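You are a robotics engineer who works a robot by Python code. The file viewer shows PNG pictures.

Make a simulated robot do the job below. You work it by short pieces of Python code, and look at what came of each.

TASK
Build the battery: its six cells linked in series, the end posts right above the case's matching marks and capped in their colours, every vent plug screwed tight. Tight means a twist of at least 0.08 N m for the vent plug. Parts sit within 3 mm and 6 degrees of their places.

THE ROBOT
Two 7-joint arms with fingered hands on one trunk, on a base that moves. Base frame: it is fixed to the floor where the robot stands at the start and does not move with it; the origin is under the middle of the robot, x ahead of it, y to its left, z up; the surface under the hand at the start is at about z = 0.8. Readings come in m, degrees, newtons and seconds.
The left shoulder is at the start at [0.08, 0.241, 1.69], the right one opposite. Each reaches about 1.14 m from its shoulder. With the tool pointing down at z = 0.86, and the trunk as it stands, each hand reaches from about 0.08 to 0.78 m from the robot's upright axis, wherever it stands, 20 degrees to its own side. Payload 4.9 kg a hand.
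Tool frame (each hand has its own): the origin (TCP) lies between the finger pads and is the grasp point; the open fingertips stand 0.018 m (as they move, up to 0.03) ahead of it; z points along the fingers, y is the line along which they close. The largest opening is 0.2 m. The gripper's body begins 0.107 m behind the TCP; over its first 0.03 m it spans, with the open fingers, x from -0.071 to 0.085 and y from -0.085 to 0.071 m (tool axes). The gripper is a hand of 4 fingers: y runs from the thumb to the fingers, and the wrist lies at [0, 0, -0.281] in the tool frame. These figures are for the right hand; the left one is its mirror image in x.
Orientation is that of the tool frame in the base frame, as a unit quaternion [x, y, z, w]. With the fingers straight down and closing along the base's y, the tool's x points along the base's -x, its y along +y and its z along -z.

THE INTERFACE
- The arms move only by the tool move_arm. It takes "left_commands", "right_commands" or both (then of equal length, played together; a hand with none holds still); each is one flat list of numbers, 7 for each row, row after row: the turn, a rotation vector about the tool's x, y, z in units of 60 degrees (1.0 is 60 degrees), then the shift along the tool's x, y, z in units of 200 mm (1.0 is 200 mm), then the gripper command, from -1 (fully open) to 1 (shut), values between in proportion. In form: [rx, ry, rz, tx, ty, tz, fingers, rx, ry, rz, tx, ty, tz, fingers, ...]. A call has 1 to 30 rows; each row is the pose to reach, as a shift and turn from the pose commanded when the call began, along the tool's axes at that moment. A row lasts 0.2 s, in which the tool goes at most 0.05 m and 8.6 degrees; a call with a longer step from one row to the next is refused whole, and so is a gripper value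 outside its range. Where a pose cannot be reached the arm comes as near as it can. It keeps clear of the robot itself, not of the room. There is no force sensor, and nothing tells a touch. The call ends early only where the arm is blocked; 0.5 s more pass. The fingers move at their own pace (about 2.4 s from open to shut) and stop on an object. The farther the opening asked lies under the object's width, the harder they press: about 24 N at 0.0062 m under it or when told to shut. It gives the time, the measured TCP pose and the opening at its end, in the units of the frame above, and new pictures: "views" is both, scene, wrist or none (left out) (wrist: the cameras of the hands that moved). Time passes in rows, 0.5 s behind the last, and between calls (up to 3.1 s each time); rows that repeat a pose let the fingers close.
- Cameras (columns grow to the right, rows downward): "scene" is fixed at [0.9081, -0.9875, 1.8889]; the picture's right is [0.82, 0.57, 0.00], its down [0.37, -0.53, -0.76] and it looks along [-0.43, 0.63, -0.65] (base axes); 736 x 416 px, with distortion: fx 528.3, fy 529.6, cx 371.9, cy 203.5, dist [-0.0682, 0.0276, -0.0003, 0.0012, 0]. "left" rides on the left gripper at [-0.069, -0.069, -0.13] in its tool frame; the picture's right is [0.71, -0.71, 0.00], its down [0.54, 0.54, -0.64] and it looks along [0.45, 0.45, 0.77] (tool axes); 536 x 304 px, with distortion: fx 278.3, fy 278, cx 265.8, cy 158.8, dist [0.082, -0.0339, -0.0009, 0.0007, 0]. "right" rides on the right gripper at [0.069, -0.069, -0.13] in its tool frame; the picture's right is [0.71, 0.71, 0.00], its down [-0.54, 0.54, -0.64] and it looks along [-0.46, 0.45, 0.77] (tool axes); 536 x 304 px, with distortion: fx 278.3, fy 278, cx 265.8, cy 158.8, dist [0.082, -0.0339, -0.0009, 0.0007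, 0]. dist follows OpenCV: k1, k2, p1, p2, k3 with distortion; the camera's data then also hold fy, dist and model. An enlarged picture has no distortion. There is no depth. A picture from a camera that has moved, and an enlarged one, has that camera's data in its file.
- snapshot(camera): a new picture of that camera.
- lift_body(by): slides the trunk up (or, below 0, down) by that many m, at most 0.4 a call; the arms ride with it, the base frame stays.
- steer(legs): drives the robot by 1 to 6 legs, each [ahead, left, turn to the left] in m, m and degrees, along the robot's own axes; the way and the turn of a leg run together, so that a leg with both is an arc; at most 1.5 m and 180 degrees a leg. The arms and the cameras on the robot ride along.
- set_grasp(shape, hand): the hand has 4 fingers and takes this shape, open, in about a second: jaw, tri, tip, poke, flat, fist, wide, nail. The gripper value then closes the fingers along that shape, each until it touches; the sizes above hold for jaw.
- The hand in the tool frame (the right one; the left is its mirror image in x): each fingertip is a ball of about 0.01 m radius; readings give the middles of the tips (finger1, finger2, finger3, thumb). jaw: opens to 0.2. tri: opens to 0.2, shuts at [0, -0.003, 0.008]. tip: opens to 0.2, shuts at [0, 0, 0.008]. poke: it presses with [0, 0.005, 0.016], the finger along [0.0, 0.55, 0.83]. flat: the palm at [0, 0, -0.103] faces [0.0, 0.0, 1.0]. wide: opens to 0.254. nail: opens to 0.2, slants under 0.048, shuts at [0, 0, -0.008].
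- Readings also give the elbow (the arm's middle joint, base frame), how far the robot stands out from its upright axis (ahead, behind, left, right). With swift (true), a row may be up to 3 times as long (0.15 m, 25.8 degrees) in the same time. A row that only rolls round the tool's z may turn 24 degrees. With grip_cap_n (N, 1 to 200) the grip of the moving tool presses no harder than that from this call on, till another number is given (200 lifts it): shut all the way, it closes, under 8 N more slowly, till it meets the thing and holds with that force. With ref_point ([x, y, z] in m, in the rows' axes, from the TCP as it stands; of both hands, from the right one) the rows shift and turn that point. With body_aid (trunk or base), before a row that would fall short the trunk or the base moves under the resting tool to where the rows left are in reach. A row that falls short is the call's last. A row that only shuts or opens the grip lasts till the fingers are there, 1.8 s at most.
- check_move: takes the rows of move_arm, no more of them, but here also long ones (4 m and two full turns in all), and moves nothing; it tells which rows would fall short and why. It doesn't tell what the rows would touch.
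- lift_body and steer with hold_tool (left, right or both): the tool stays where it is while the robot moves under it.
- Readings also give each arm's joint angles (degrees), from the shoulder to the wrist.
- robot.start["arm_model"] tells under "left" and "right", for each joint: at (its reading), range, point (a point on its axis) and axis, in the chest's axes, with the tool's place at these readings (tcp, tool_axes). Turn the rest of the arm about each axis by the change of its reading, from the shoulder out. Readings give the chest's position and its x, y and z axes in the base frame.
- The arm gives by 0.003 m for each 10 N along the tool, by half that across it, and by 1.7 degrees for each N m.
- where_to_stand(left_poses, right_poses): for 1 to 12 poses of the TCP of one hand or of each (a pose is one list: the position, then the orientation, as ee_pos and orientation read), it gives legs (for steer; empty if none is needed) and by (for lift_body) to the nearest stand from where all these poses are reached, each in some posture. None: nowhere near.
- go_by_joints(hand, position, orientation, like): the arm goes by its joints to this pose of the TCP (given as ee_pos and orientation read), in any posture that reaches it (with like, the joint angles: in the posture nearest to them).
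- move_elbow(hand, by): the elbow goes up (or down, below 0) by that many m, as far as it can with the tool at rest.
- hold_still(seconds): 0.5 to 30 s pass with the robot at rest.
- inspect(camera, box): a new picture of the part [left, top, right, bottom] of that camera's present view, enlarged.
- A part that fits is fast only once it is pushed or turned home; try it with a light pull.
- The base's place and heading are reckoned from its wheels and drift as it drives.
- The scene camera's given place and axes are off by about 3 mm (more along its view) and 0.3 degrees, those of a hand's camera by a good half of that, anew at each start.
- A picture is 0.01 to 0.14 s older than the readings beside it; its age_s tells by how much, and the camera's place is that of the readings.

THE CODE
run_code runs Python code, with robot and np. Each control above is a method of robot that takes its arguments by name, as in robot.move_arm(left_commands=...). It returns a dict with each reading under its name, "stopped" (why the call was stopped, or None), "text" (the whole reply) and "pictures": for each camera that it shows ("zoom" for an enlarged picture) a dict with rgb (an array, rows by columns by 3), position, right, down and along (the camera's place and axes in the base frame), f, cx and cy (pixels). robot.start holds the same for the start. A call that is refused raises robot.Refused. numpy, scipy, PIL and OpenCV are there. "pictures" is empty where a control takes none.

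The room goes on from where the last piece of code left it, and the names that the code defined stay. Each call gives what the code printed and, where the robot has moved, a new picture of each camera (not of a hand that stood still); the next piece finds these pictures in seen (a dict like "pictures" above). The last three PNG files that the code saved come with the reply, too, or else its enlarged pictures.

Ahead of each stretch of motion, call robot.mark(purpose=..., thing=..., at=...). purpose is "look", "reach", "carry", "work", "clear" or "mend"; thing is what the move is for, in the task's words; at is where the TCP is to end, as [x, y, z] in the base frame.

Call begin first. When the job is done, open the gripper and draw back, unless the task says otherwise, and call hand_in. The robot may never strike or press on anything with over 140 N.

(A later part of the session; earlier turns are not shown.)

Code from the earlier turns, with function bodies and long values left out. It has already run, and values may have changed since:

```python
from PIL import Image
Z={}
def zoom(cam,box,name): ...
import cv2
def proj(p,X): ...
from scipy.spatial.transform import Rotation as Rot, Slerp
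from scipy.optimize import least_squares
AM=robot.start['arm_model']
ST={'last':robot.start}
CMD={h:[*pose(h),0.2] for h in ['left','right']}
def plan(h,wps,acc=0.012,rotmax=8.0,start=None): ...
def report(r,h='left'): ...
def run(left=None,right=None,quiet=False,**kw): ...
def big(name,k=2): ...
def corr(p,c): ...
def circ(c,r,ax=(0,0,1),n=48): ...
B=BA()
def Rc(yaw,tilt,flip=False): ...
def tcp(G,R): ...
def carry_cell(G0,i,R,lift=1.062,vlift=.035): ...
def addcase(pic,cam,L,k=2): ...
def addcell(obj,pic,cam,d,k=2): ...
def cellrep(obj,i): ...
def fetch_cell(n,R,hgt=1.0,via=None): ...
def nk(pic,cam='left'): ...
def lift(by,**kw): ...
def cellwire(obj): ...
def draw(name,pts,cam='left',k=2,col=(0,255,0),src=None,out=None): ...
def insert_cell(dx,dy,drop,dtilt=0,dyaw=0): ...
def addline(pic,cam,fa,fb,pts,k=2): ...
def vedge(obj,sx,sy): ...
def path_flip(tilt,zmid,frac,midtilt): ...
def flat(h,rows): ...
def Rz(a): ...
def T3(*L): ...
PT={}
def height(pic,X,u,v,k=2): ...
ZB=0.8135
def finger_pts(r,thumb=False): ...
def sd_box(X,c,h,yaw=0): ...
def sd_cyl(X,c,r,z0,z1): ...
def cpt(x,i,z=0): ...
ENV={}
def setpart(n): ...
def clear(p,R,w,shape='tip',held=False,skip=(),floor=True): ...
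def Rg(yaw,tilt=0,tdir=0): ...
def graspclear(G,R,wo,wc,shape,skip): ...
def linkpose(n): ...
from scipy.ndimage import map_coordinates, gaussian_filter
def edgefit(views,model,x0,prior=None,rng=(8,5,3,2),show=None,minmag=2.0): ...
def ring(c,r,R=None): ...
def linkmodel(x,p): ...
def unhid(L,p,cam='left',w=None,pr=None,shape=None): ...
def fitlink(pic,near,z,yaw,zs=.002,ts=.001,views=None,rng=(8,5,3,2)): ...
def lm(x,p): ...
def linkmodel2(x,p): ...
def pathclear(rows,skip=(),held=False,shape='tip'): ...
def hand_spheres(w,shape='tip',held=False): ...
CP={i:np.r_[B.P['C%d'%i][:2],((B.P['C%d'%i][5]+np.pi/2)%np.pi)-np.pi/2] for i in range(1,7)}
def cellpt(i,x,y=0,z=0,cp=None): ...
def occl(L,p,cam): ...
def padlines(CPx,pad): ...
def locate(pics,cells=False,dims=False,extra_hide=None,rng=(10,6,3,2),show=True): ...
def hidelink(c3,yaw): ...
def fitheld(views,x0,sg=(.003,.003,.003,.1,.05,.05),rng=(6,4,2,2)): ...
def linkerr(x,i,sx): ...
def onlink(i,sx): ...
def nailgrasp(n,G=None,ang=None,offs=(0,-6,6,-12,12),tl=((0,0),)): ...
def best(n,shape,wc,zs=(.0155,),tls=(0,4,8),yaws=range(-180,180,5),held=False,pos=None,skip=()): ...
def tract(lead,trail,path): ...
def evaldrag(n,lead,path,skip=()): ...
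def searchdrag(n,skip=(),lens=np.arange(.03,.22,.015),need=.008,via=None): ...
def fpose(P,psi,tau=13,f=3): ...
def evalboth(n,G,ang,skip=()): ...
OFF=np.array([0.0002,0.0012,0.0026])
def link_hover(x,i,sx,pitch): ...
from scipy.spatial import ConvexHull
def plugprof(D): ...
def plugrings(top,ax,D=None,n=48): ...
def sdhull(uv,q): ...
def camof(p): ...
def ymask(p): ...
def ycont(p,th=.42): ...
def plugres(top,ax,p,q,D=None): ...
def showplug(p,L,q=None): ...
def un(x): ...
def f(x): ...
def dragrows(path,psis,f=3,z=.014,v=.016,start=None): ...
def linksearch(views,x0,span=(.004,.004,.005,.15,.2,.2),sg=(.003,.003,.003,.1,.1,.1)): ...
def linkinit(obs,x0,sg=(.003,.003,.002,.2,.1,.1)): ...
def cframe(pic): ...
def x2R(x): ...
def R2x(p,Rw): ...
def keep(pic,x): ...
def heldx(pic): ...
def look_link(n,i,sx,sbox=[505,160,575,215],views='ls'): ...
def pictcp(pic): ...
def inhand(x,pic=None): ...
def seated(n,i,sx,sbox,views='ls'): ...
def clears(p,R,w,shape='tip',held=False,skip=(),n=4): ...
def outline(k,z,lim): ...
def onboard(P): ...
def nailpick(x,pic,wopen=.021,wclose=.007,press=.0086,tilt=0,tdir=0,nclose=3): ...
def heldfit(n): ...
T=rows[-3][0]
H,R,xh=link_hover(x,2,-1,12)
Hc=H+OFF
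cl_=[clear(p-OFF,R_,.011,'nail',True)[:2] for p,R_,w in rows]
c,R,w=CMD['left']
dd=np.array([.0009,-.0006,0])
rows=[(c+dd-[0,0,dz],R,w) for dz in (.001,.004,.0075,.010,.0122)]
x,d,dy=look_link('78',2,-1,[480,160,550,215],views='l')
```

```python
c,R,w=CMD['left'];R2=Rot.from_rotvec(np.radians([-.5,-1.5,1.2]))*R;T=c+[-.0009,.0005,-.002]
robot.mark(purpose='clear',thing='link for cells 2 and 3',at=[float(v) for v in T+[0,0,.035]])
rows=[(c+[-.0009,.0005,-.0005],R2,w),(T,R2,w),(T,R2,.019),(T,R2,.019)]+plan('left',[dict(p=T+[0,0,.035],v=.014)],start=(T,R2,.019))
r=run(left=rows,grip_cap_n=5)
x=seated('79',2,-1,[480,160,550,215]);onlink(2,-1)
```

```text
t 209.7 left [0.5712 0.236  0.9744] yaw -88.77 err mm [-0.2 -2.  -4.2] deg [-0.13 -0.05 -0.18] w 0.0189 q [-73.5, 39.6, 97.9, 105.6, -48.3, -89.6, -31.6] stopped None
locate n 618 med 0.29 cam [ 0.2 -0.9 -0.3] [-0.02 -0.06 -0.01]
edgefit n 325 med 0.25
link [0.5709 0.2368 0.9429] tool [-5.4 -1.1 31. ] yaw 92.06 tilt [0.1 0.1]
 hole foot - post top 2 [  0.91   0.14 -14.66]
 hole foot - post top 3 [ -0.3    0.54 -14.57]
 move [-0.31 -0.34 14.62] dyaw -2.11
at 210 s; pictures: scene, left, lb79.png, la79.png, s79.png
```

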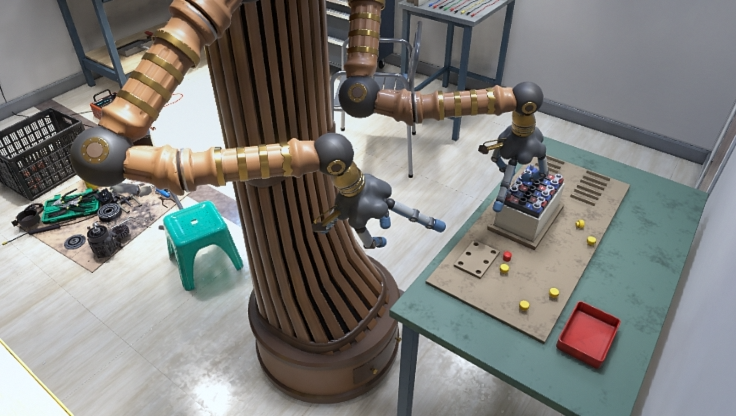

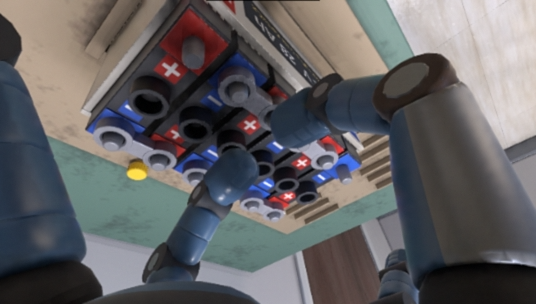

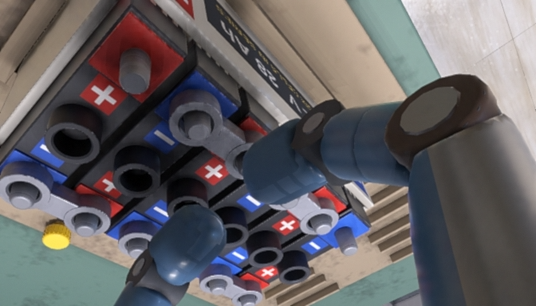

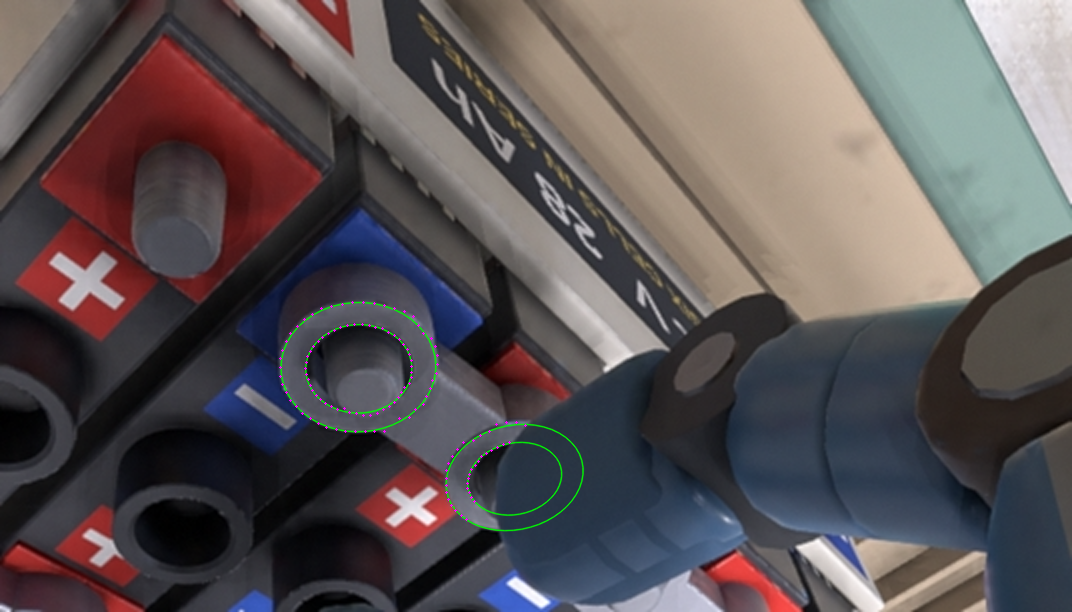

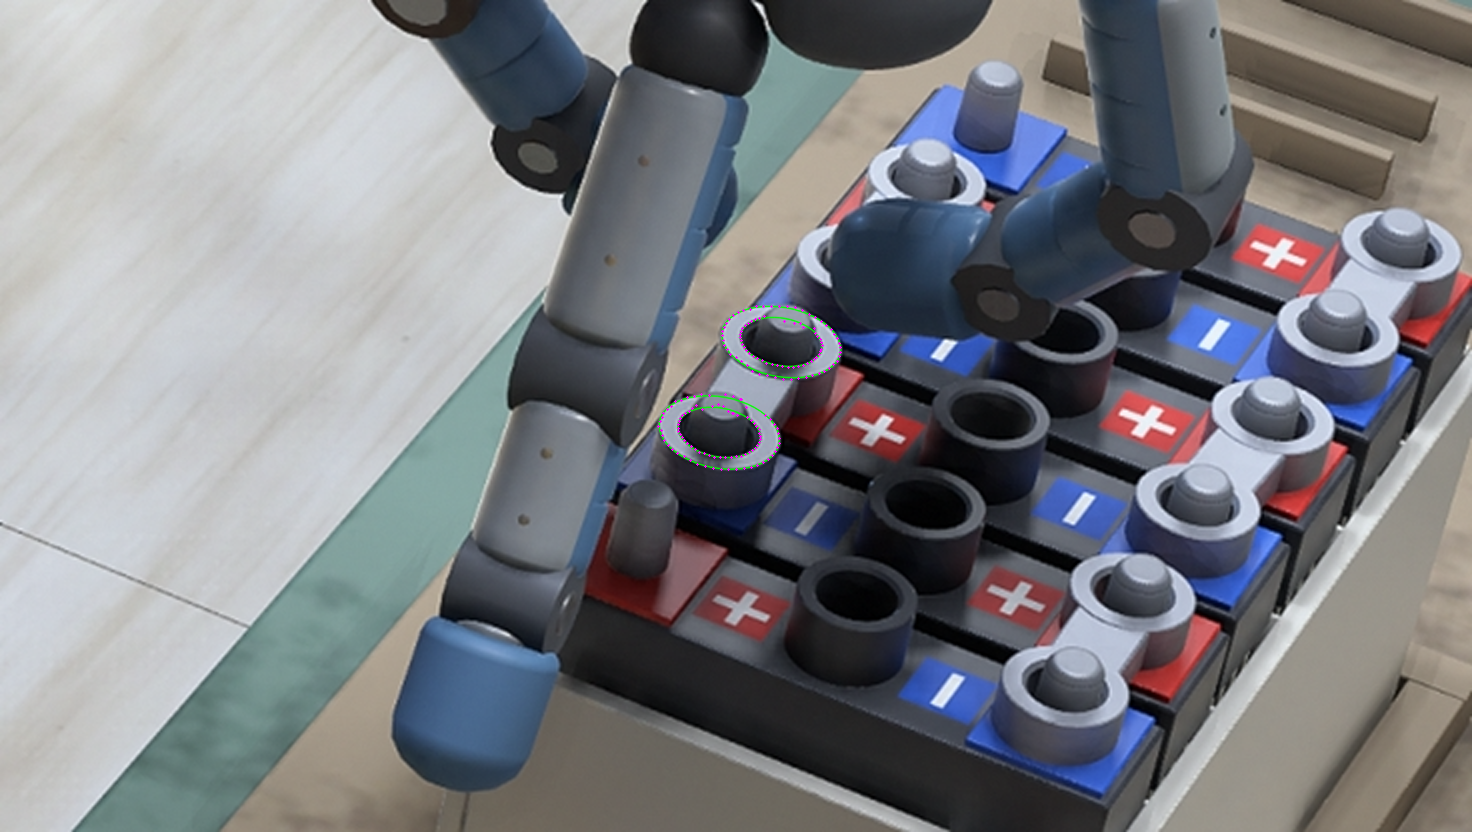

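```python
print(np.array(AM['left']['range']));print(CP)
r=ST['last'];print({k:r[k] for k in r if 'trunk' in k or 'chest pos' in k or 'elbow' in k})
```

```text
[[-107.  107.]
 [ -66.  124.]
 [-147.  147.]
 [   2.  147.]
 [-164.  164.]
 [-115.  115.]
 [-172.  172.]]
{1: array([ 0.6122,  0.1867, -0.0222]), 2: array([ 0.6126,  0.2194, -0.0172]), 3: array([ 0.6126,  0.2519, -0.0206]), 4: array([ 0.6136,  0.2847, -0.0323]), 5: array([ 0.6147,  0.3191, -0.0158]), 6: array([ 0.6158,  0.3511, -0.026 ])}
{'left_elbow': [0.1999, -0.019, 1.2321], 'right_elbow': [0.0692, -0.6306, 1.3519], 'trunk travel left (down, up)': [-0.598, 0.242], 'chest position': [0.0042, -0.0032, 1.5796]}
at 210 s; pictures: none, as the robot has not moved
```

```python
def cmask(p,col):
    im=Z[p]['rgb'].astype(float);R_,G_,B_=im[...,0],im[...,1],im[...,2]
    if col=='y': return (np.minimum(R_,G_)-B_)/((R_+G_)/2+20)
    if col=='r': return (R_-np.maximum(G_,B_))/(R_+20)
    if col=='b': return (B_-R_)/(B_+20)
def cont(p,col,th,near):
    m=cv2.resize(gaussian_filter(cmask(p,col),.6),None,fx=4,fy=4,interpolation=cv2.INTER_LINEAR)>th
    cs,_=cv2.findContours(m.astype(np.uint8),cv2.RETR_EXTERNAL,cv2.CHAIN_APPROX_NONE);cs=[(c[::6,0]+.5)/4-.5 for c in cs if len(c)>120]
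    uv=proj(B.cam(p,camof(p)),np.array([near]))[0];return min(cs,key=lambda c:np.linalg.norm(c.mean(0)-uv))
CD=dict(r=.0113,h=.02,e=.001)
def caprings(top,ax,D=None):
    D=D or CD;ax=np.array(ax,float)/np.linalg.norm(ax)
    return np.concatenate([circ(top+ax*z,r,ax,48) for r,z in ((D['r']-D['e'],0),(D['r']-.3*D['e'],-.3*D['e']),(D['r'],-D['e']),(D['r'],-D['h']))])
def showcap(p,top,ax,q=None):
    c=B.cam(p,camof(p));uv=proj(c,caprings(top,ax));im=draw(p,[circ(top,CD['r']-CD['e'],ax)],camof(p));uv=(uv[ConvexHull(uv).vertices]+.5)*2-.5
    cv2.polylines(im,[np.round(uv*16).astype(np.int32)],True,(255,255,255),1,cv2.LINE_AA,4)
    if q is not None:
        for a in q: cv2.circle(im,tuple(int(round(v)) for v in (a+.5)*2-.5),1,(255,0,255),-1)
    Image.fromarray(im).save(p+'.png')
Q={p:cont(p,'r',.33,PT['red']) for p in ('lA','sA')}
def f(x):
    D=dict(r=x[2],h=x[3],e=.001);return np.concatenate([sdhull(proj(B.cam(p,camof(p)),caprings(np.r_[x[:2]+(x[4:6] if p=='lA' else 0),ZB+x[3]],[0,0,1],D)),q) for p,q in Q.items()])
r_=least_squares(f,np.r_[PT['red'][:2],.0113,.02,0,0],loss='soft_l1',x_scale=.001);print(r_.x,np.median(np.abs(r_.fun)))
CD.update(r=r_.x[2],h=r_.x[3]);PT['red']=np.r_[r_.x[:2],ZB+CD['h']];showcap('sA',PT['red'],[0,0,1],Q['sA']);showcap('lA',PT['red']+np.r_[r_.x[4:6],0],[0,0,1],Q['lA'])
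def fitplug_xy(p,top,th=.38):
    q=cont(p,'y',th,top-[0,0,.006]);r_=least_squares(lambda x:plugres(np.r_[x,top[2]],[0,0,1],p,q),top[:2],loss='cauchy',f_scale=1.5,x_scale=.001);print(p,r_.x,np.median(np.abs(r_.fun)).round(2));return np.r_[r_.x,top[2]]
HP=ZB+.0215
zoom('scene',[505,280,570,320],'s80');zoom('scene',[562,210,602,250],'s81')
PT['A']=fitplug_xy('sA',np.r_[PT['A'][:2],HP]);fitplug_xy('lA',PT['A']);PT['Bp']=fitplug_xy('s80',np.r_[PT['Bp'][:2],HP]);PT['Cp']=fitplug_xy('s80',np.r_[PT['Cp'][:2],HP]);PT['E']=fitplug_xy('s81',np.r_[PT['E'][:2],HP])
def setpart(n): ENV[n]=lambda X:sd_cyl(X,PT[n],CD['r'] if n in('red','blue') else .012,ZB,ZB+(CD['h'] if n in('red','blue') else .0215))
for n in ('red','blue','A','Bp','Cp','E','F'): setpart(n)
for n in ('red','blue','A','Bp','Cp','E','F'):
    for sh in ('jaw','tip'):
        o=best(n,sh,.024,zs=(.016,),tls=(0,4,8),yaws=range(-180,180,5));print(n,sh,o[0],[a for a in o if a[2]==0][0])
```

```text
[ 0.6342  0.0749  0.0108  0.0202  0.0012 -0.0003] 0.221280721957811
sA [0.6474 0.0224] 0.48
lA [0.6477 0.0219] 0.72
s80 [ 0.7419 -0.0674] 0.32
s80 [0.7904 0.0156] 0.46
s81 [0.8133 0.2661] 0.41
red jaw ((0.0042, 'plate', 'f4s2'), -130, 8, 0, 0.016) ((0.0022, 'plate', 'f4s2'), -130, 0, 0, 0.016)
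red tip ((0.0114, 'A', 'f4s2'), -20, 8, 90, 0.016) ((0.0082, 'plate', 'f4s2'), -25, 0, 0, 0.016)
blue jaw ((0.0042, 'case', 'f2s0'), 130, 8, 45, 0.016) ((-0.0025, 'case', 'f4s1'), 40, 0, 0, 0.016)
blue tip ((0.0096, 'case', 'f3s0'), 120, 8, 45, 0.016) ((-0.0005, 'post6+1', 'palm'), 125, 0, 0, 0.016)
A jaw ((0.0134, 'red', 'f4s2'), -130, 8, 315, 0.016) ((0.0111, 'plate', 'f4s2'), -130, 0, 0, 0.016)
A tip ((0.0168, 'red', 'f4s2'), 145, 8, 90, 0.016) ((0.0158, 'red', 'f4s2'), 150, 0, 0, 0.016)
Bp jaw ((0.0539, 'Cp', 'f1s2'), 105, 8, 225, 0.016) ((0.0508, 'Cp', 'f1s2'), 105, 0, 0, 0.016)
Bp tip ((0.0593, 'tray', 'f4s1'), 95, 8, 225, 0.016) ((0.0546, 'tray', 'f2s2'), -85, 0, 0, 0.016)
Cp jaw ((0.0247, 'tray', 'f1s2'), 45, 8, 180, 0.016) ((0.022, 'tray', 'f1s2'), 45, 0, 0, 0.016)
Cp tip ((0.0338, 'tray', 'f4s2'), 25, 8, 135, 0.016) ((0.0312, 'tray', 'f4s2'), 25, 0, 0, 0.016)
E jaw ((0.0295, 'D', 'f4s2'), -95, 8, 315, 0.016) ((0.027, 'D', 'f4s2'), -95, 0, 0, 0.016)
E tip ((0.0453, 'D', 'f4s2'), -65, 8, 315, 0.016) ((0.0408, 'railsF', 'f3s2'), -70, 0, 0, 0.016)
F jaw ((0.0002, 'railsN', 'f4s2'), -135, 4, 135, 0.016) ((-0.0019, 'case', 'f2s0'), 135, 0, 0, 0.016)
F tip ((0.0019, 'railsN', 'f4s2'), -130, 4, 180, 0.016) ((-0.0, 'case', 'f2s0'), -135, 0, 0, 0.016)
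at 210 s; pictures: lA.png, s80.png, s81.png
```

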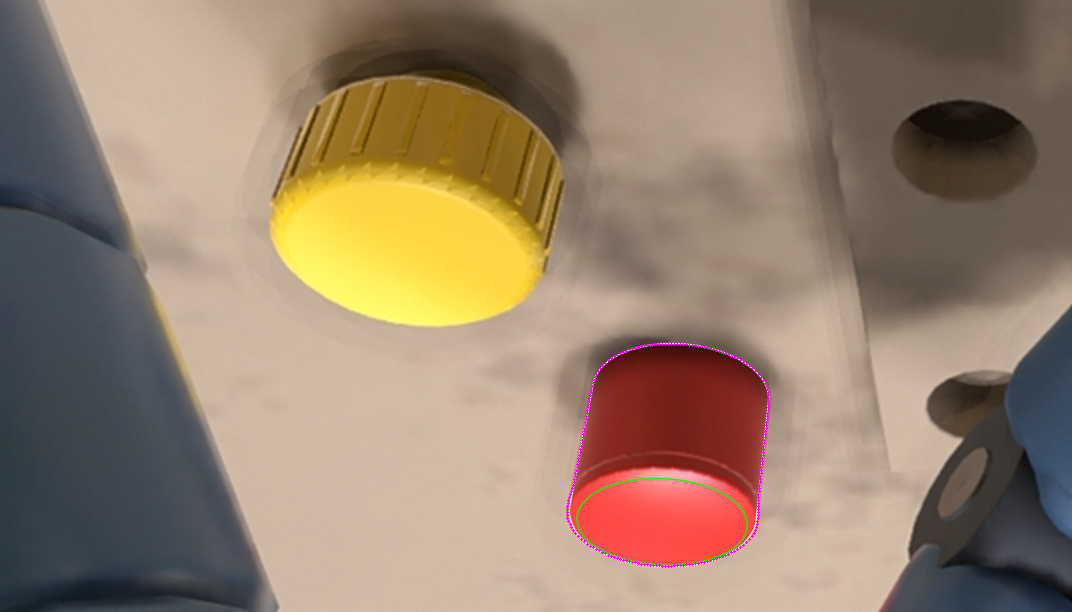

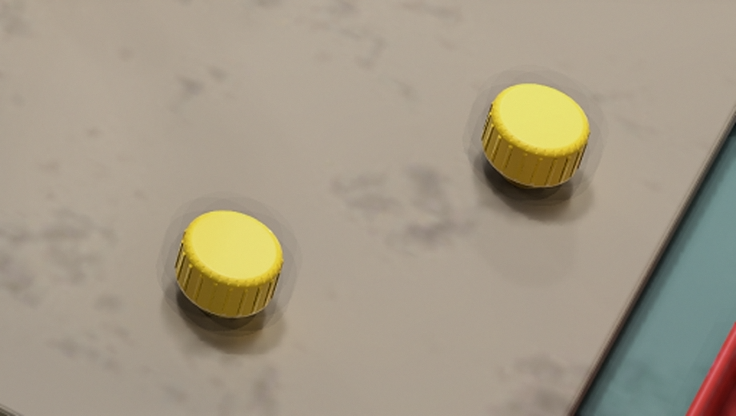

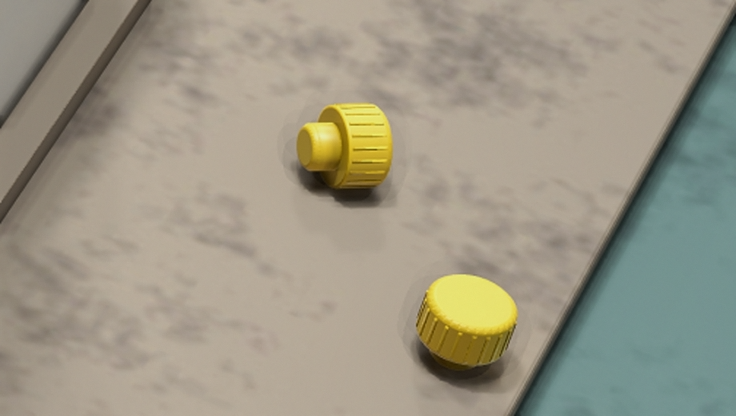

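```python
G=np.r_[PT['red'][:2],ZB+.0158];R=Rg(-131);T=tcp(G,R)+OFF;c,R0,w=CMD['left']
rows=plan('left',[dict(p=c+[.005,-.02,.025],b=.02),dict(p=np.r_[T[:2],.985],R=R)])
print([clear(p-OFF,R_,w,'nail')[:2] for p,R_,w in rows]);print(clears(rows[-1][0]-OFF,R,.2,'jaw'))
r2=plan('left',[dict(p=T+[0,0,.125],w=.12,b=0),dict(p=T+[0,0,.028],w=.033,v=.03)],start=(rows[-1][0],R,.2))
print(len(r2),[clear(p-OFF,R_,w+.02,'jaw',False,['red'])[:2] for p,R_,w in r2]);print(clears(T-OFF,R,.031,'jaw',False,['red']))
```

```text
[(0.0374, 'post2-1'), (0.049, 'post2-1'), (0.0471, 'post1-1'), (0.0461, 'post1-1'), (0.0524, 'post1-1'), (0.0554, 'post3+1'), (0.0614, 'on_L1'), (0.0665, 'on_L1'), (0.0694, 'on_L1')]
[(37.1, 'post1-1', 'f4s2'), (40.3, 'heads', 'f4s2'), (47.0, 'on_L1', 'f3s2'), (49.9, 'post1+1', 'f3s2')]
13 [(0.0352, 'post1-1'), (0.0346, 'post1-1'), (0.0348, 'post1-1'), (0.0364, 'post1-1'), (0.0367, 'heads'), (0.036, 'heads'), (0.0328, 'heads'), (0.0301, 'heads'), (0.028, 'case'), (0.0276, 'case'), (0.0295, 'case'), (0.024, 'A'), (0.0199, 'A')]
[(2.4, 'plate', 'f4s2'), (8.8, 'A', 'f2s2'), (34.5, 'case', 'f3s0'), (35.3, 'on_L1', 'palm')]
at 210 s; pictures: none, as the robot has not moved
```

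```python
robot.mark(purpose='reach',thing='red cap',at=[float(v) for v in T])
r=run(left=rows,grip_cap_n=10,quiet=True)
r=robot.set_grasp(shape='jaw',hand='left');ST['last']=r;CMD['left'][2]=.2;report(r)
r=run(left=r2,grip_cap_n=10);print(np.array(r['left_fingertips']))
zoom('left',[205,70,335,200],'l82');big('l82')
```

```text
t 212.7 left [0.637  0.0759 0.9785] yaw -130.82 err mm [ 2.6 -0.2 -6.5] deg [0.1  0.05 0.18] w 0.1946 q [-68.1, 42.8, 84.1, 91.8, -42.6, -95.3, -59.4] stopped None
t 215.8 left [0.6321 0.0751 0.8646] yaw -130.71 err mm [-2.3 -1.  -3.3] deg [0.   0.   0.29] w 0.0408 q [-66.1, 38.2, 86.6, 78.4, -38.4, -83.0, -54.8] stopped None
[[-0.0261 -0.0003  0.007 ]
 [-0.0001  0.0247  0.0073]
 [ 0.025   0.0004  0.0066]
 [ 0.001  -0.0322  0.0071]]
at 216 s; pictures: scene, left, l82.png
```

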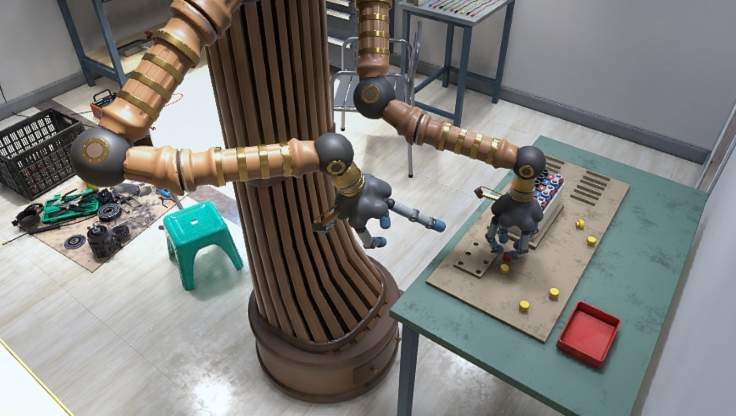

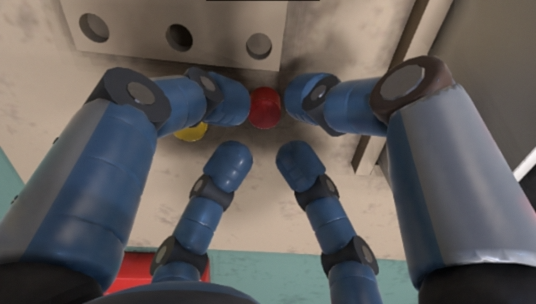

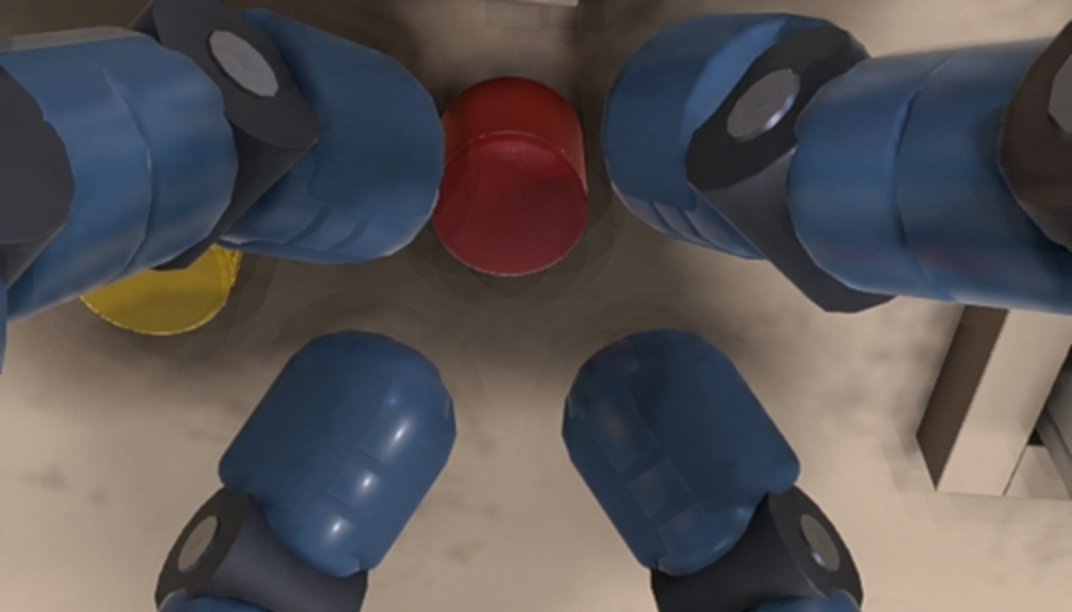

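```python
def fitcap(p,top,col,ax=(0,0,1),th=.33,zs=.0007,keepf=None,show=True):
    q=cont(p,col,th,top-[0,0,.008]);c=B.cam(p,camof(p))
    if keepf: q=q[keepf(q*2)]
    r_=least_squares(lambda x:np.r_[sdhull(proj(c,caprings(x,ax)),q),(x[2]-top[2])/zs*3],top,loss='cauchy',f_scale=1.,x_scale=.001)
    r_=least_squares(lambda x:np.r_[sdhull(proj(c,caprings(x,ax)),q),(x[2]-top[2])/zs*3],r_.x,loss='cauchy',f_scale=.5,x_scale=.001)
    if show: showcap(p,r_.x,ax,q)
    if camof(p)=='left':
        pp,R_=pictcp(p);print('cap',r_.x,'rel',((r_.x-pp)*1000).round(1),'tool',(R_.inv().apply(r_.x-pp)*1000).round(1),'med',np.median(np.abs(r_.fun)).round(2))
    else: print('cap',r_.x,'med',np.median(np.abs(r_.fun)).round(2))
    return r_.x
t=fitcap('l82',PT['red'],'r');print(pictcp('l82')[0],CMD['left'][0]-OFF,PT['red'])
```

```text
cap [0.6348 0.0751 0.8337] rel [  2.2   0.7 -31.2] tool [ 1.9  1.3 31.2] med 0.26
[0.6325 0.0744 0.8649] [0.6342 0.0749 0.8653] [0.6342 0.0749 0.8337]
at 216 s; pictures: l82.png
```

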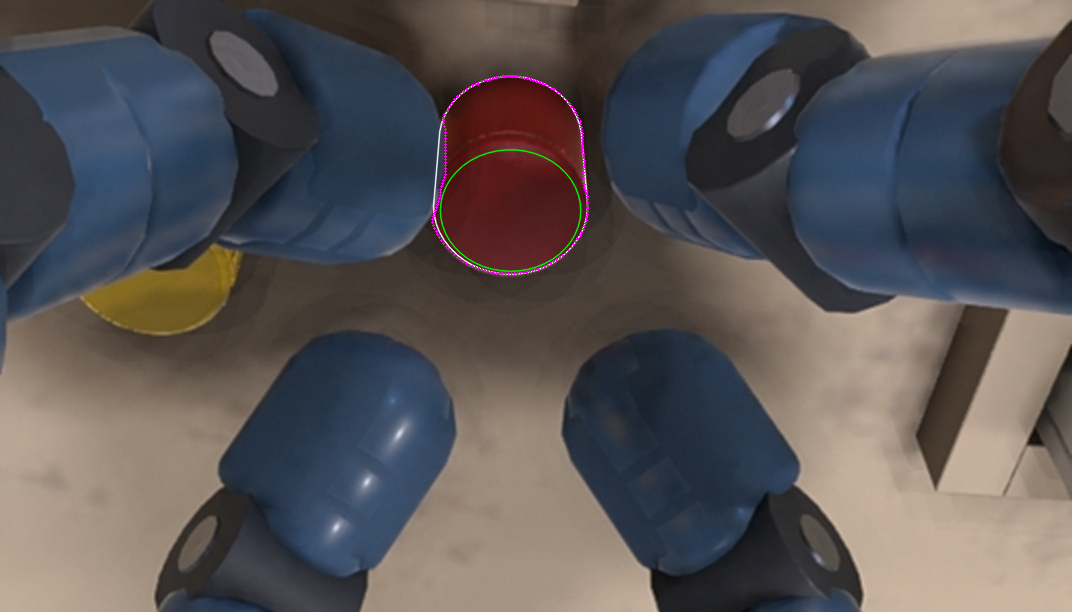

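```python
c,R,w=CMD['left'];T=c+[.002,.0007,-.0277]
rows=plan('left',[dict(p=T+[0,0,.018],w=.031,v=.012,b=.003),dict(p=T,v=.009)])+[(T,R,.012)]*3+[(T+[0,0,dz],R,.012) for dz in (.005,.014)]
r=run(left=rows,grip_cap_n=10);print(np.array(r['left_fingertips']))
zoom('left',[215,90,325,200],'l83');p,R_=pictcp('l83');t=fitcap('l83',p+R_.apply([0,0,.0035]),'r',zs=.002)
```

```text
t 219.4 left [0.6381 0.0768 0.8503] yaw -130.71 err mm [ 1.7  0.  -3.9] deg [0.1  0.05 0.29] w 0.0263 q [-64.5, 38.1, 86.3, 75.8, -38.4, -81.0, -54.6] stopped None
[[-0.0177  0.      0.0058]
 [ 0.0002  0.0188  0.0068]
 [ 0.0175 -0.0008  0.0062]
 [-0.0006 -0.0191  0.0057]]
cap [0.6364 0.0764 0.8485] rel [-0.2  0.8 -2.4] tool [ 0.5 -0.7  2.4] med 3.28
at 219 s; pictures: scene, left, l83.png
```

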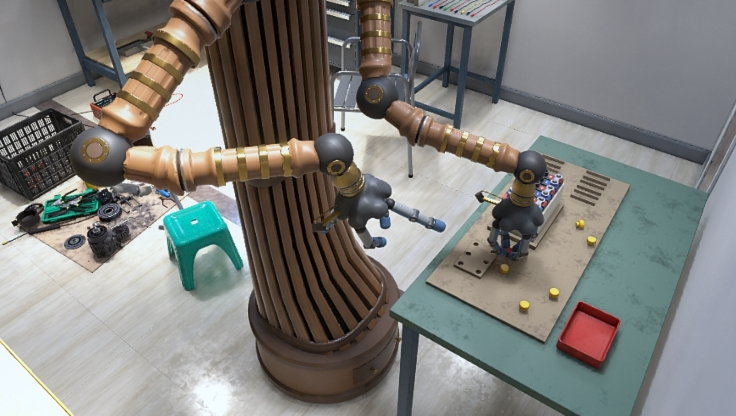

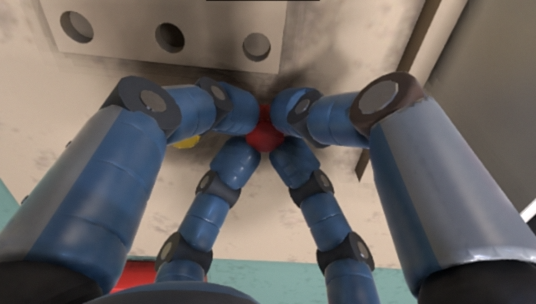

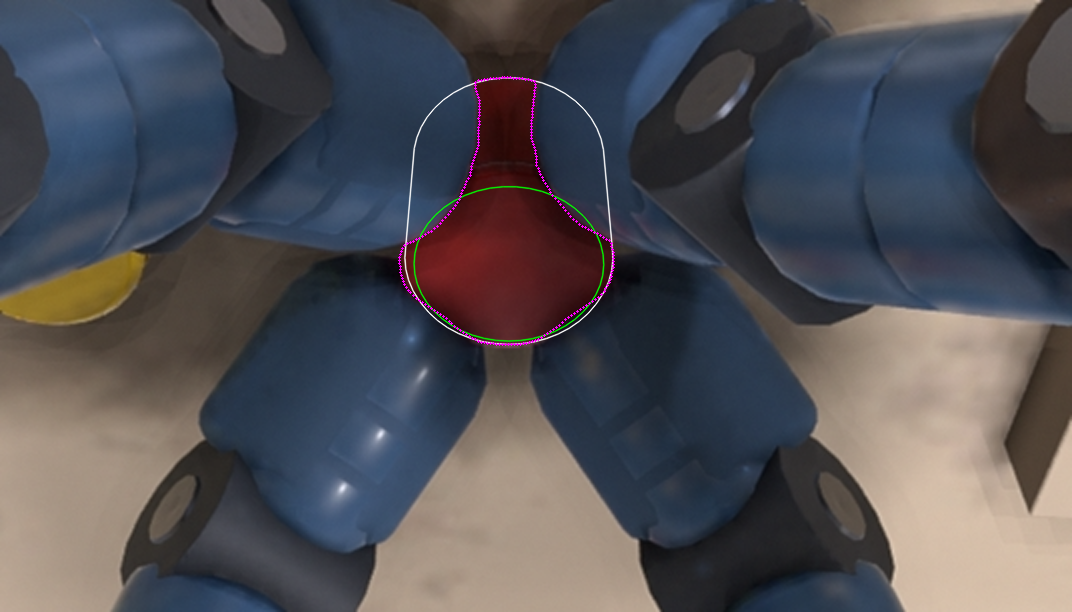

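```python
ENV.pop('red');P=cellpt(1,-.042,0,.017);R=Rg(-136);Hc=P+[0,0,.005+.0222]+OFF;c,R0,w=CMD['left']
rows=plan('left',[dict(p=np.r_[c[:2]+[-.005,.005],1.0],v=.04,b=.04),dict(p=Hc+[0,0,.022],R=R,v=.035,b=.02),dict(p=Hc,v=.012)],acc=.01)
cl_=[clear(p-OFF,R_,.02,'jaw')[:2] for p,R_,w in rows];print(len(rows),cl_)
print([round(min(f(np.array([p-OFF-[0,0,.0222]])).min() for f in ENV.values())-.011,3) for p,R_,w in rows])
robot.mark(purpose='carry',thing='red cap',at=[float(v) for v in Hc-[0,0,.02]])
r=run(left=rows);print(np.array(r['left_fingertips']))
def lookloc(n,wide=[110,0,430,230],show=False):
    zoom('left',[215,80,325,190],'la'+n);zoom('left',wide,'lb'+n);p,R_=pictcp('la'+n)
    locate(['lb'+n,'la'+n],extra_hide=lambda L,pp,cam:hidecyl(L,pp,cam,p+R_.apply([0,0,.002])),show=show)
    o,M=cframe('la'+n);o0,M0=corr0(Z['la'+n]);D=M*M0.inv();return o+D.apply(p-o0),D*R_
def corr0(z):
    c=corr(z,B.P['left']);return np.array(c['position']),Rot.from_matrix(np.stack([c['right'],c['down'],c['along']],1))
def hidecyl(L,p,cam,top):
    o=B.cam(p,cam)['position'];D=o-L;D/=np.linalg.norm(D,axis=1)[:,None];ok=np.ones(len(L),bool)
    for t in np.arange(.001,.07,.002): ok&=sd_cyl(L+D*t,top,.012,top[2]-.0215,top[2])>.0005
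    return ok
pt,Rt=lookloc('84',show=True);print('tcp',pt,'post',P,'foot-post',((pt+Rt.apply([0,0,.0222])-P)*1000).round(1))
zoom('scene',[485,175,535,215],'s84');showcap('s84',pt+Rt.apply([0,0,.002]),Rt.apply([0,0,-1]))
```

```text
11 [(0.0256, 'A'), (0.0403, 'case'), (0.0489, 'on_L1'), (0.0607, 'on_L1'), (0.0674, 'on_L1'), (0.0519, 'neck1'), (0.0361, 'post1-1'), (0.0311, 'post1-1'), (0.0307, 'post1-1'), (0.0213, 'post1-1'), (0.0141, 'post1-1')]
[np.float64(0.024), np.float64(0.04), np.float64(0.065), np.float64(0.079), np.float64(0.077), np.float64(0.053), np.float64(0.033), np.float64(0.019), np.float64(0.013), np.float64(0.003), np.float64(-0.006)]
t 222.1 left [0.5706 0.1881 0.9744] yaw -135.95 err mm [ 0.2 -0.7 -3.9] deg [-0.09  0.21  0.05] w 0.026 q [-72.4, 33.6, 92.0, 105.5, -34.3, -101.9, -73.8] stopped None
[[-0.0182 -0.0003  0.0058]
 [ 0.0002  0.0188  0.0068]
 [ 0.0175 -0.0008  0.0062]
 [-0.0006 -0.0191  0.0057]]
locate n 158 med 0.45 cam [-0.7 -0.1  1.2] [ 0.05 -0.05 -0.01]
tcp [0.5699 0.1873 0.9749] post [0.5702 0.1876 0.9485] foot-post [-0.5 -0.3  4.2]
at 222 s; pictures: scene, left, lb84.png, la84.png, s84.png
```

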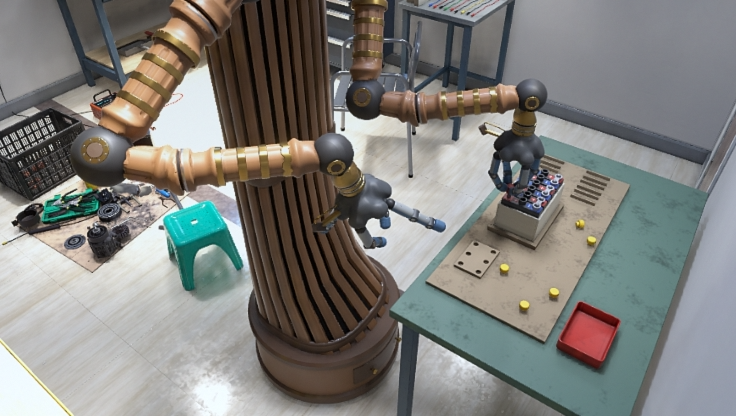

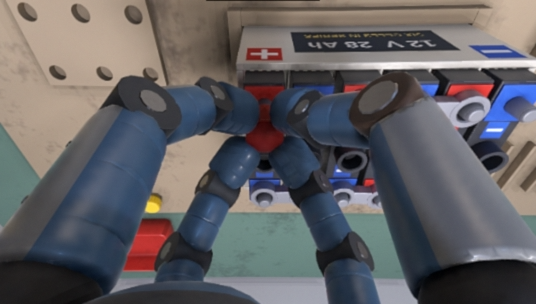

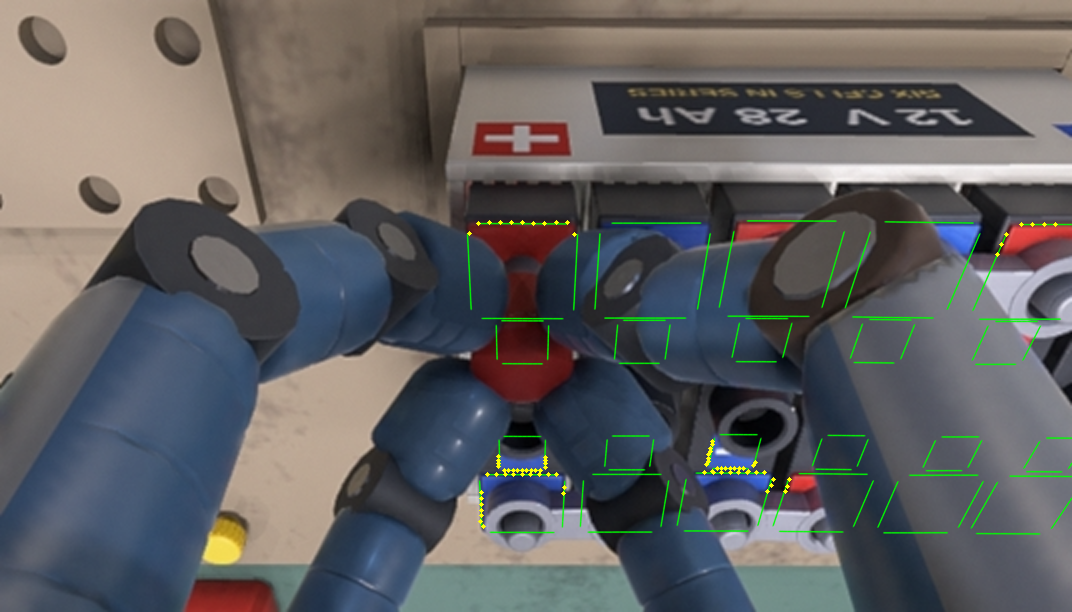

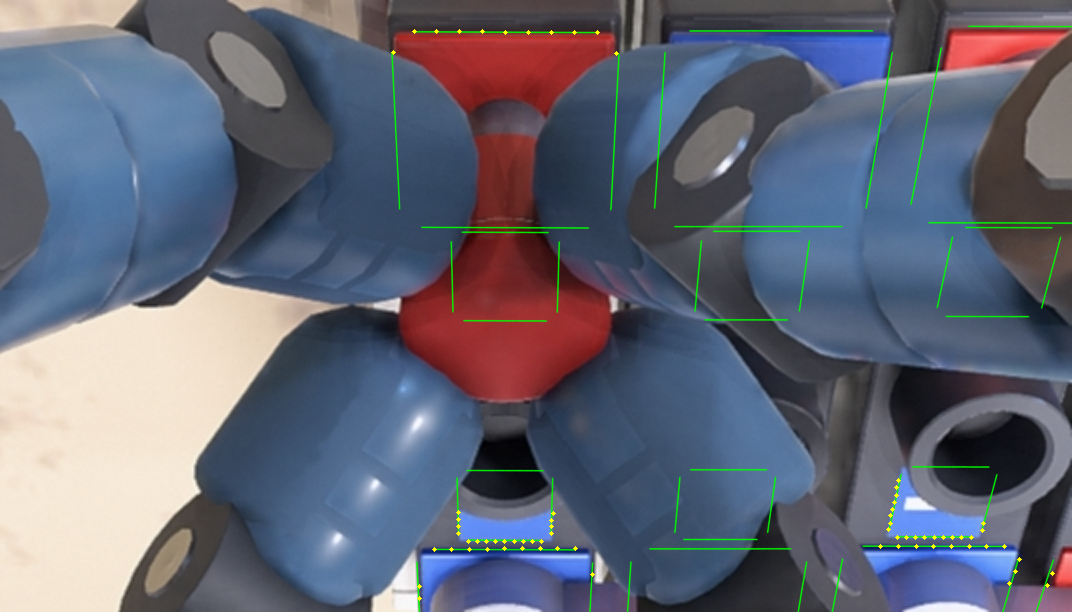

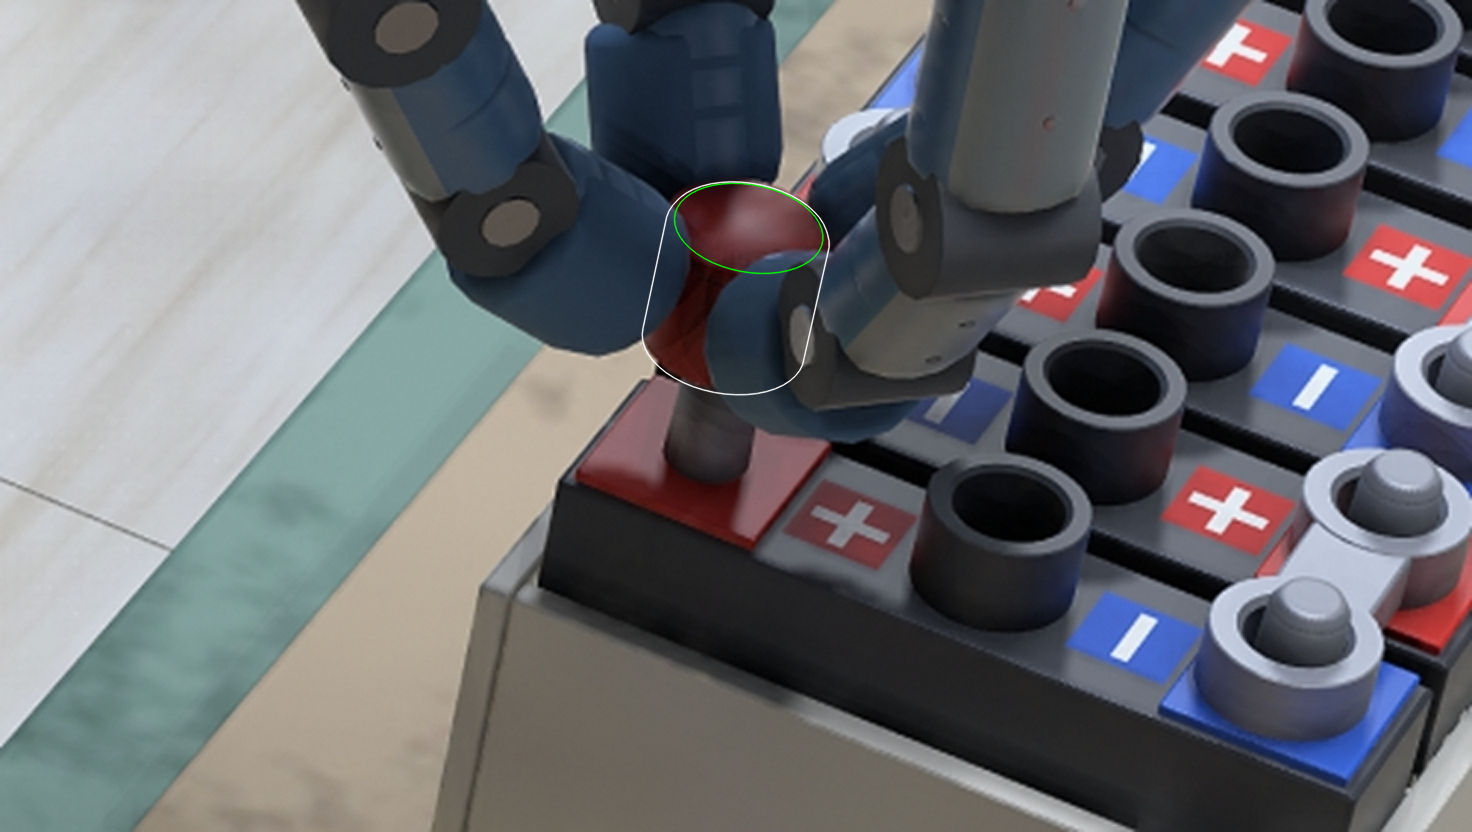

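```python
c,R,w=CMD['left'];dd=np.array([.0004,.0003,0])
robot.mark(purpose='work',thing='red cap (press it home)',at=[float(v) for v in c+dd-[0,0,.022]])
rows=[(c+dd-[0,0,dz],R,w) for dz in (.002,.006,.011,.015,.018,.020,.022)]
r=run(left=rows);print(np.array(r['left_fingertips']))
pt,Rt=lookloc('85');print('tcp',pt,'cmd-OFF',CMD['left'][0]-OFF);big('la85')
zoom('scene',[485,175,535,215],'s85');showcap('s85',np.r_[P[:2],.9333+CD['h']],[0,0,1])
```

```text
t 223.8 left [0.5723 0.1899 0.9541] yaw -136.06 err mm [ 1.5  0.8 -2.2] deg [ 0.09 -0.21 -0.06] w 0.0262 q [-73.0, 33.0, 93.5, 103.3, -33.3, -99.0, -73.1] stopped None
[[-0.0182 -0.0003  0.0058]
 [-0.0007  0.0182  0.005 ]
 [ 0.0175 -0.0008  0.0062]
 [-0.0006 -0.0191  0.0057]]
locate n 108 med 0.34 cam [-0.8  0.2 -0.2] [-0.   -0.02 -0.42]
tcp [0.5707 0.1876 0.955 ] cmd-OFF [0.5706 0.1879 0.9537]
at 224 s; pictures: scene, left, lb85.png, la85.png, s85.png
```

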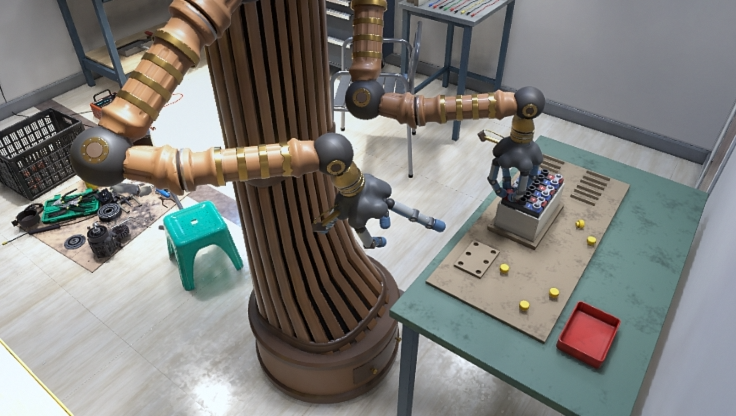

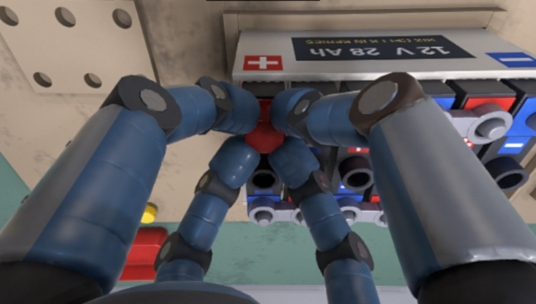

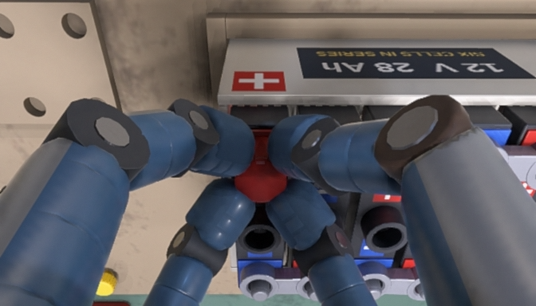

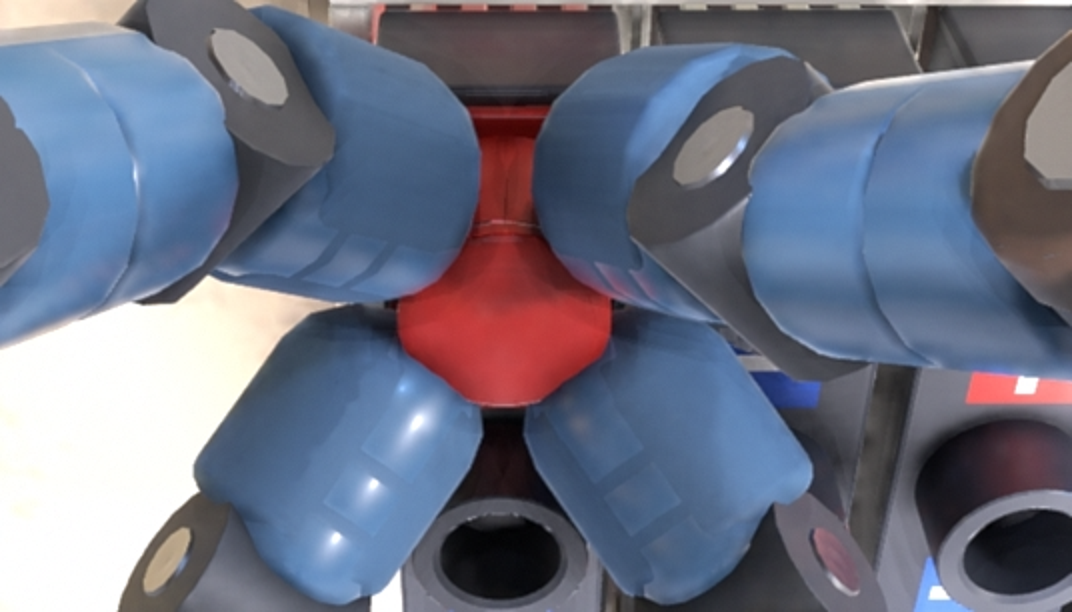

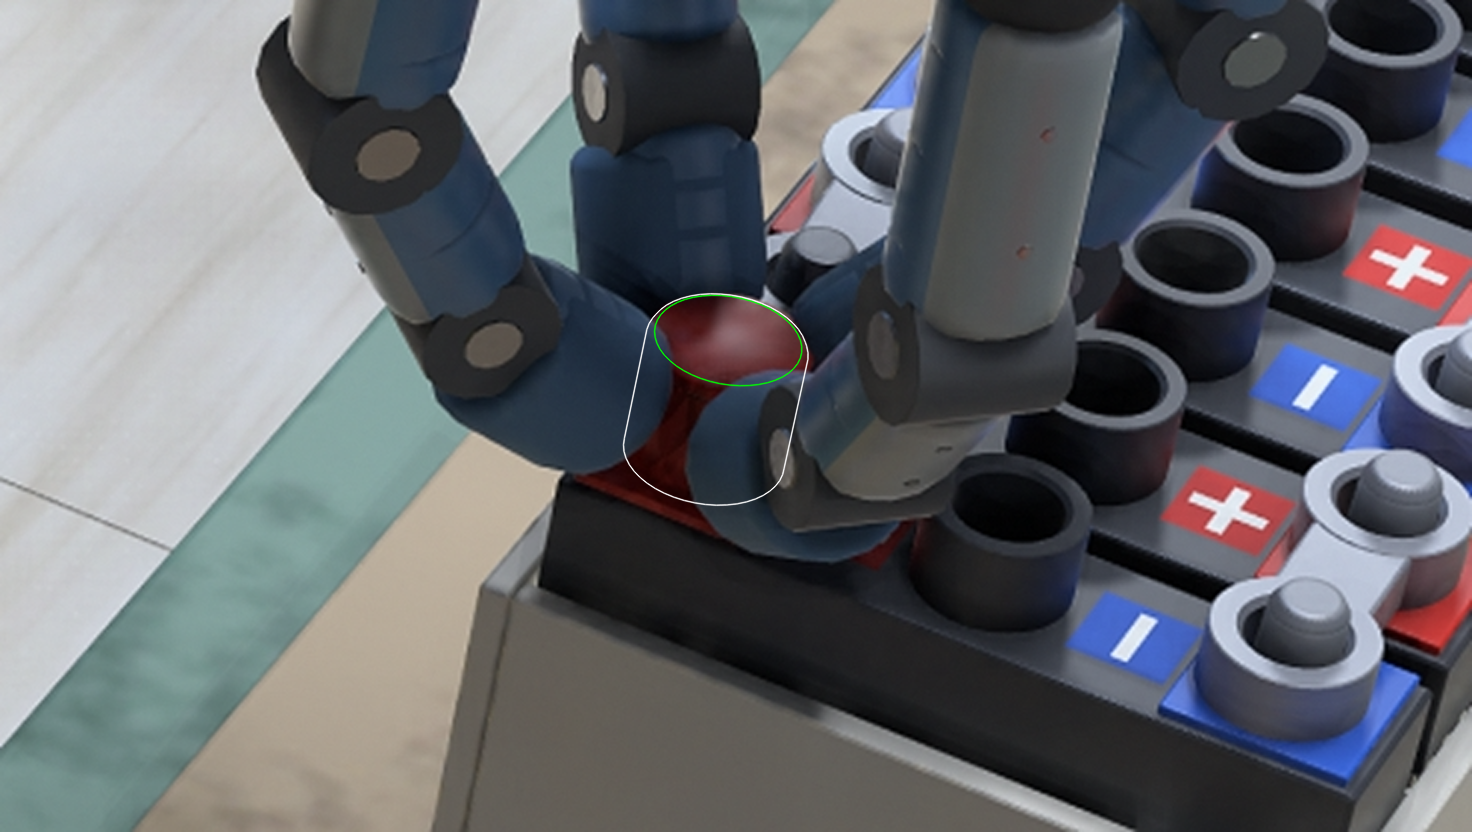

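```python
c,R,w=CMD['left']
rows=[(c-[0,0,dz],R,w) for dz in (.0015,.003,.003)]
r=run(left=rows);print(np.array(r['left_fingertips']));zoom('scene',[495,185,520,205],'s86');pt,Rt=lookloc('86');print(pt)
c=CMD['left'][0].copy()
rows=[(c+[0,0,dz],R,w) for dz in (.003,.006,.0078)]
r=run(left=rows);print(np.array(r['left_fingertips']));zoom('scene',[495,185,520,205],'s87');pt,Rt=lookloc('87');print(pt)
def side(names,out,k=1):
    Image.fromarray(np.concatenate([cv2.resize(Z[n]['rgb'],None,fx=k,fy=k,interpolation=cv2.INTER_CUBIC) for n in names],1)).save(out+'.png')
side(['s86','s87'],'cmp');side(['la86','la87'],'cmp2')
```

```text
t 224.5 left [0.5727 0.19   0.9537] yaw -136.06 err mm [1.9 0.9 0.4] deg [ 0.09 -0.21 -0.06] w 0.0263 q [-72.8, 33.0, 93.3, 103.1, -33.3, -98.9, -73.2] stopped None
[[-0.018  -0.0004  0.005 ]
 [ 0.0004  0.0166  0.0044]
 [ 0.0175 -0.0008  0.0062]
 [-0.0006 -0.0191  0.0057]]
locate n 112 med 0.41 cam [-1.   0.4 -0.9] [-0.02 -0.03 -0.67]
[0.5709 0.1875 0.9552]
t 225.4 left [0.572  0.1876 0.9579] yaw -136.06 err mm [ 1.2 -1.5 -3.2] deg [ 0.24 -0.28 -0.06] w 0.0262 q [-73.3, 33.0, 93.4, 104.1, -33.4, -99.6, -73.2] stopped None
[[-0.018   0.0007  0.004 ]
 [ 0.0004  0.0166  0.0044]
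 [ 0.0175 -0.0008  0.0062]
 [-0.0006 -0.0191  0.0057]]
locate n 114 med 0.69 cam [ 0.  -5.5  0.9] [-1.68 -0.01  0.  ]
[0.57   0.1877 0.9588]
at 225 s; pictures: scene, left, lb87.png, cmp.png, cmp2.png
```

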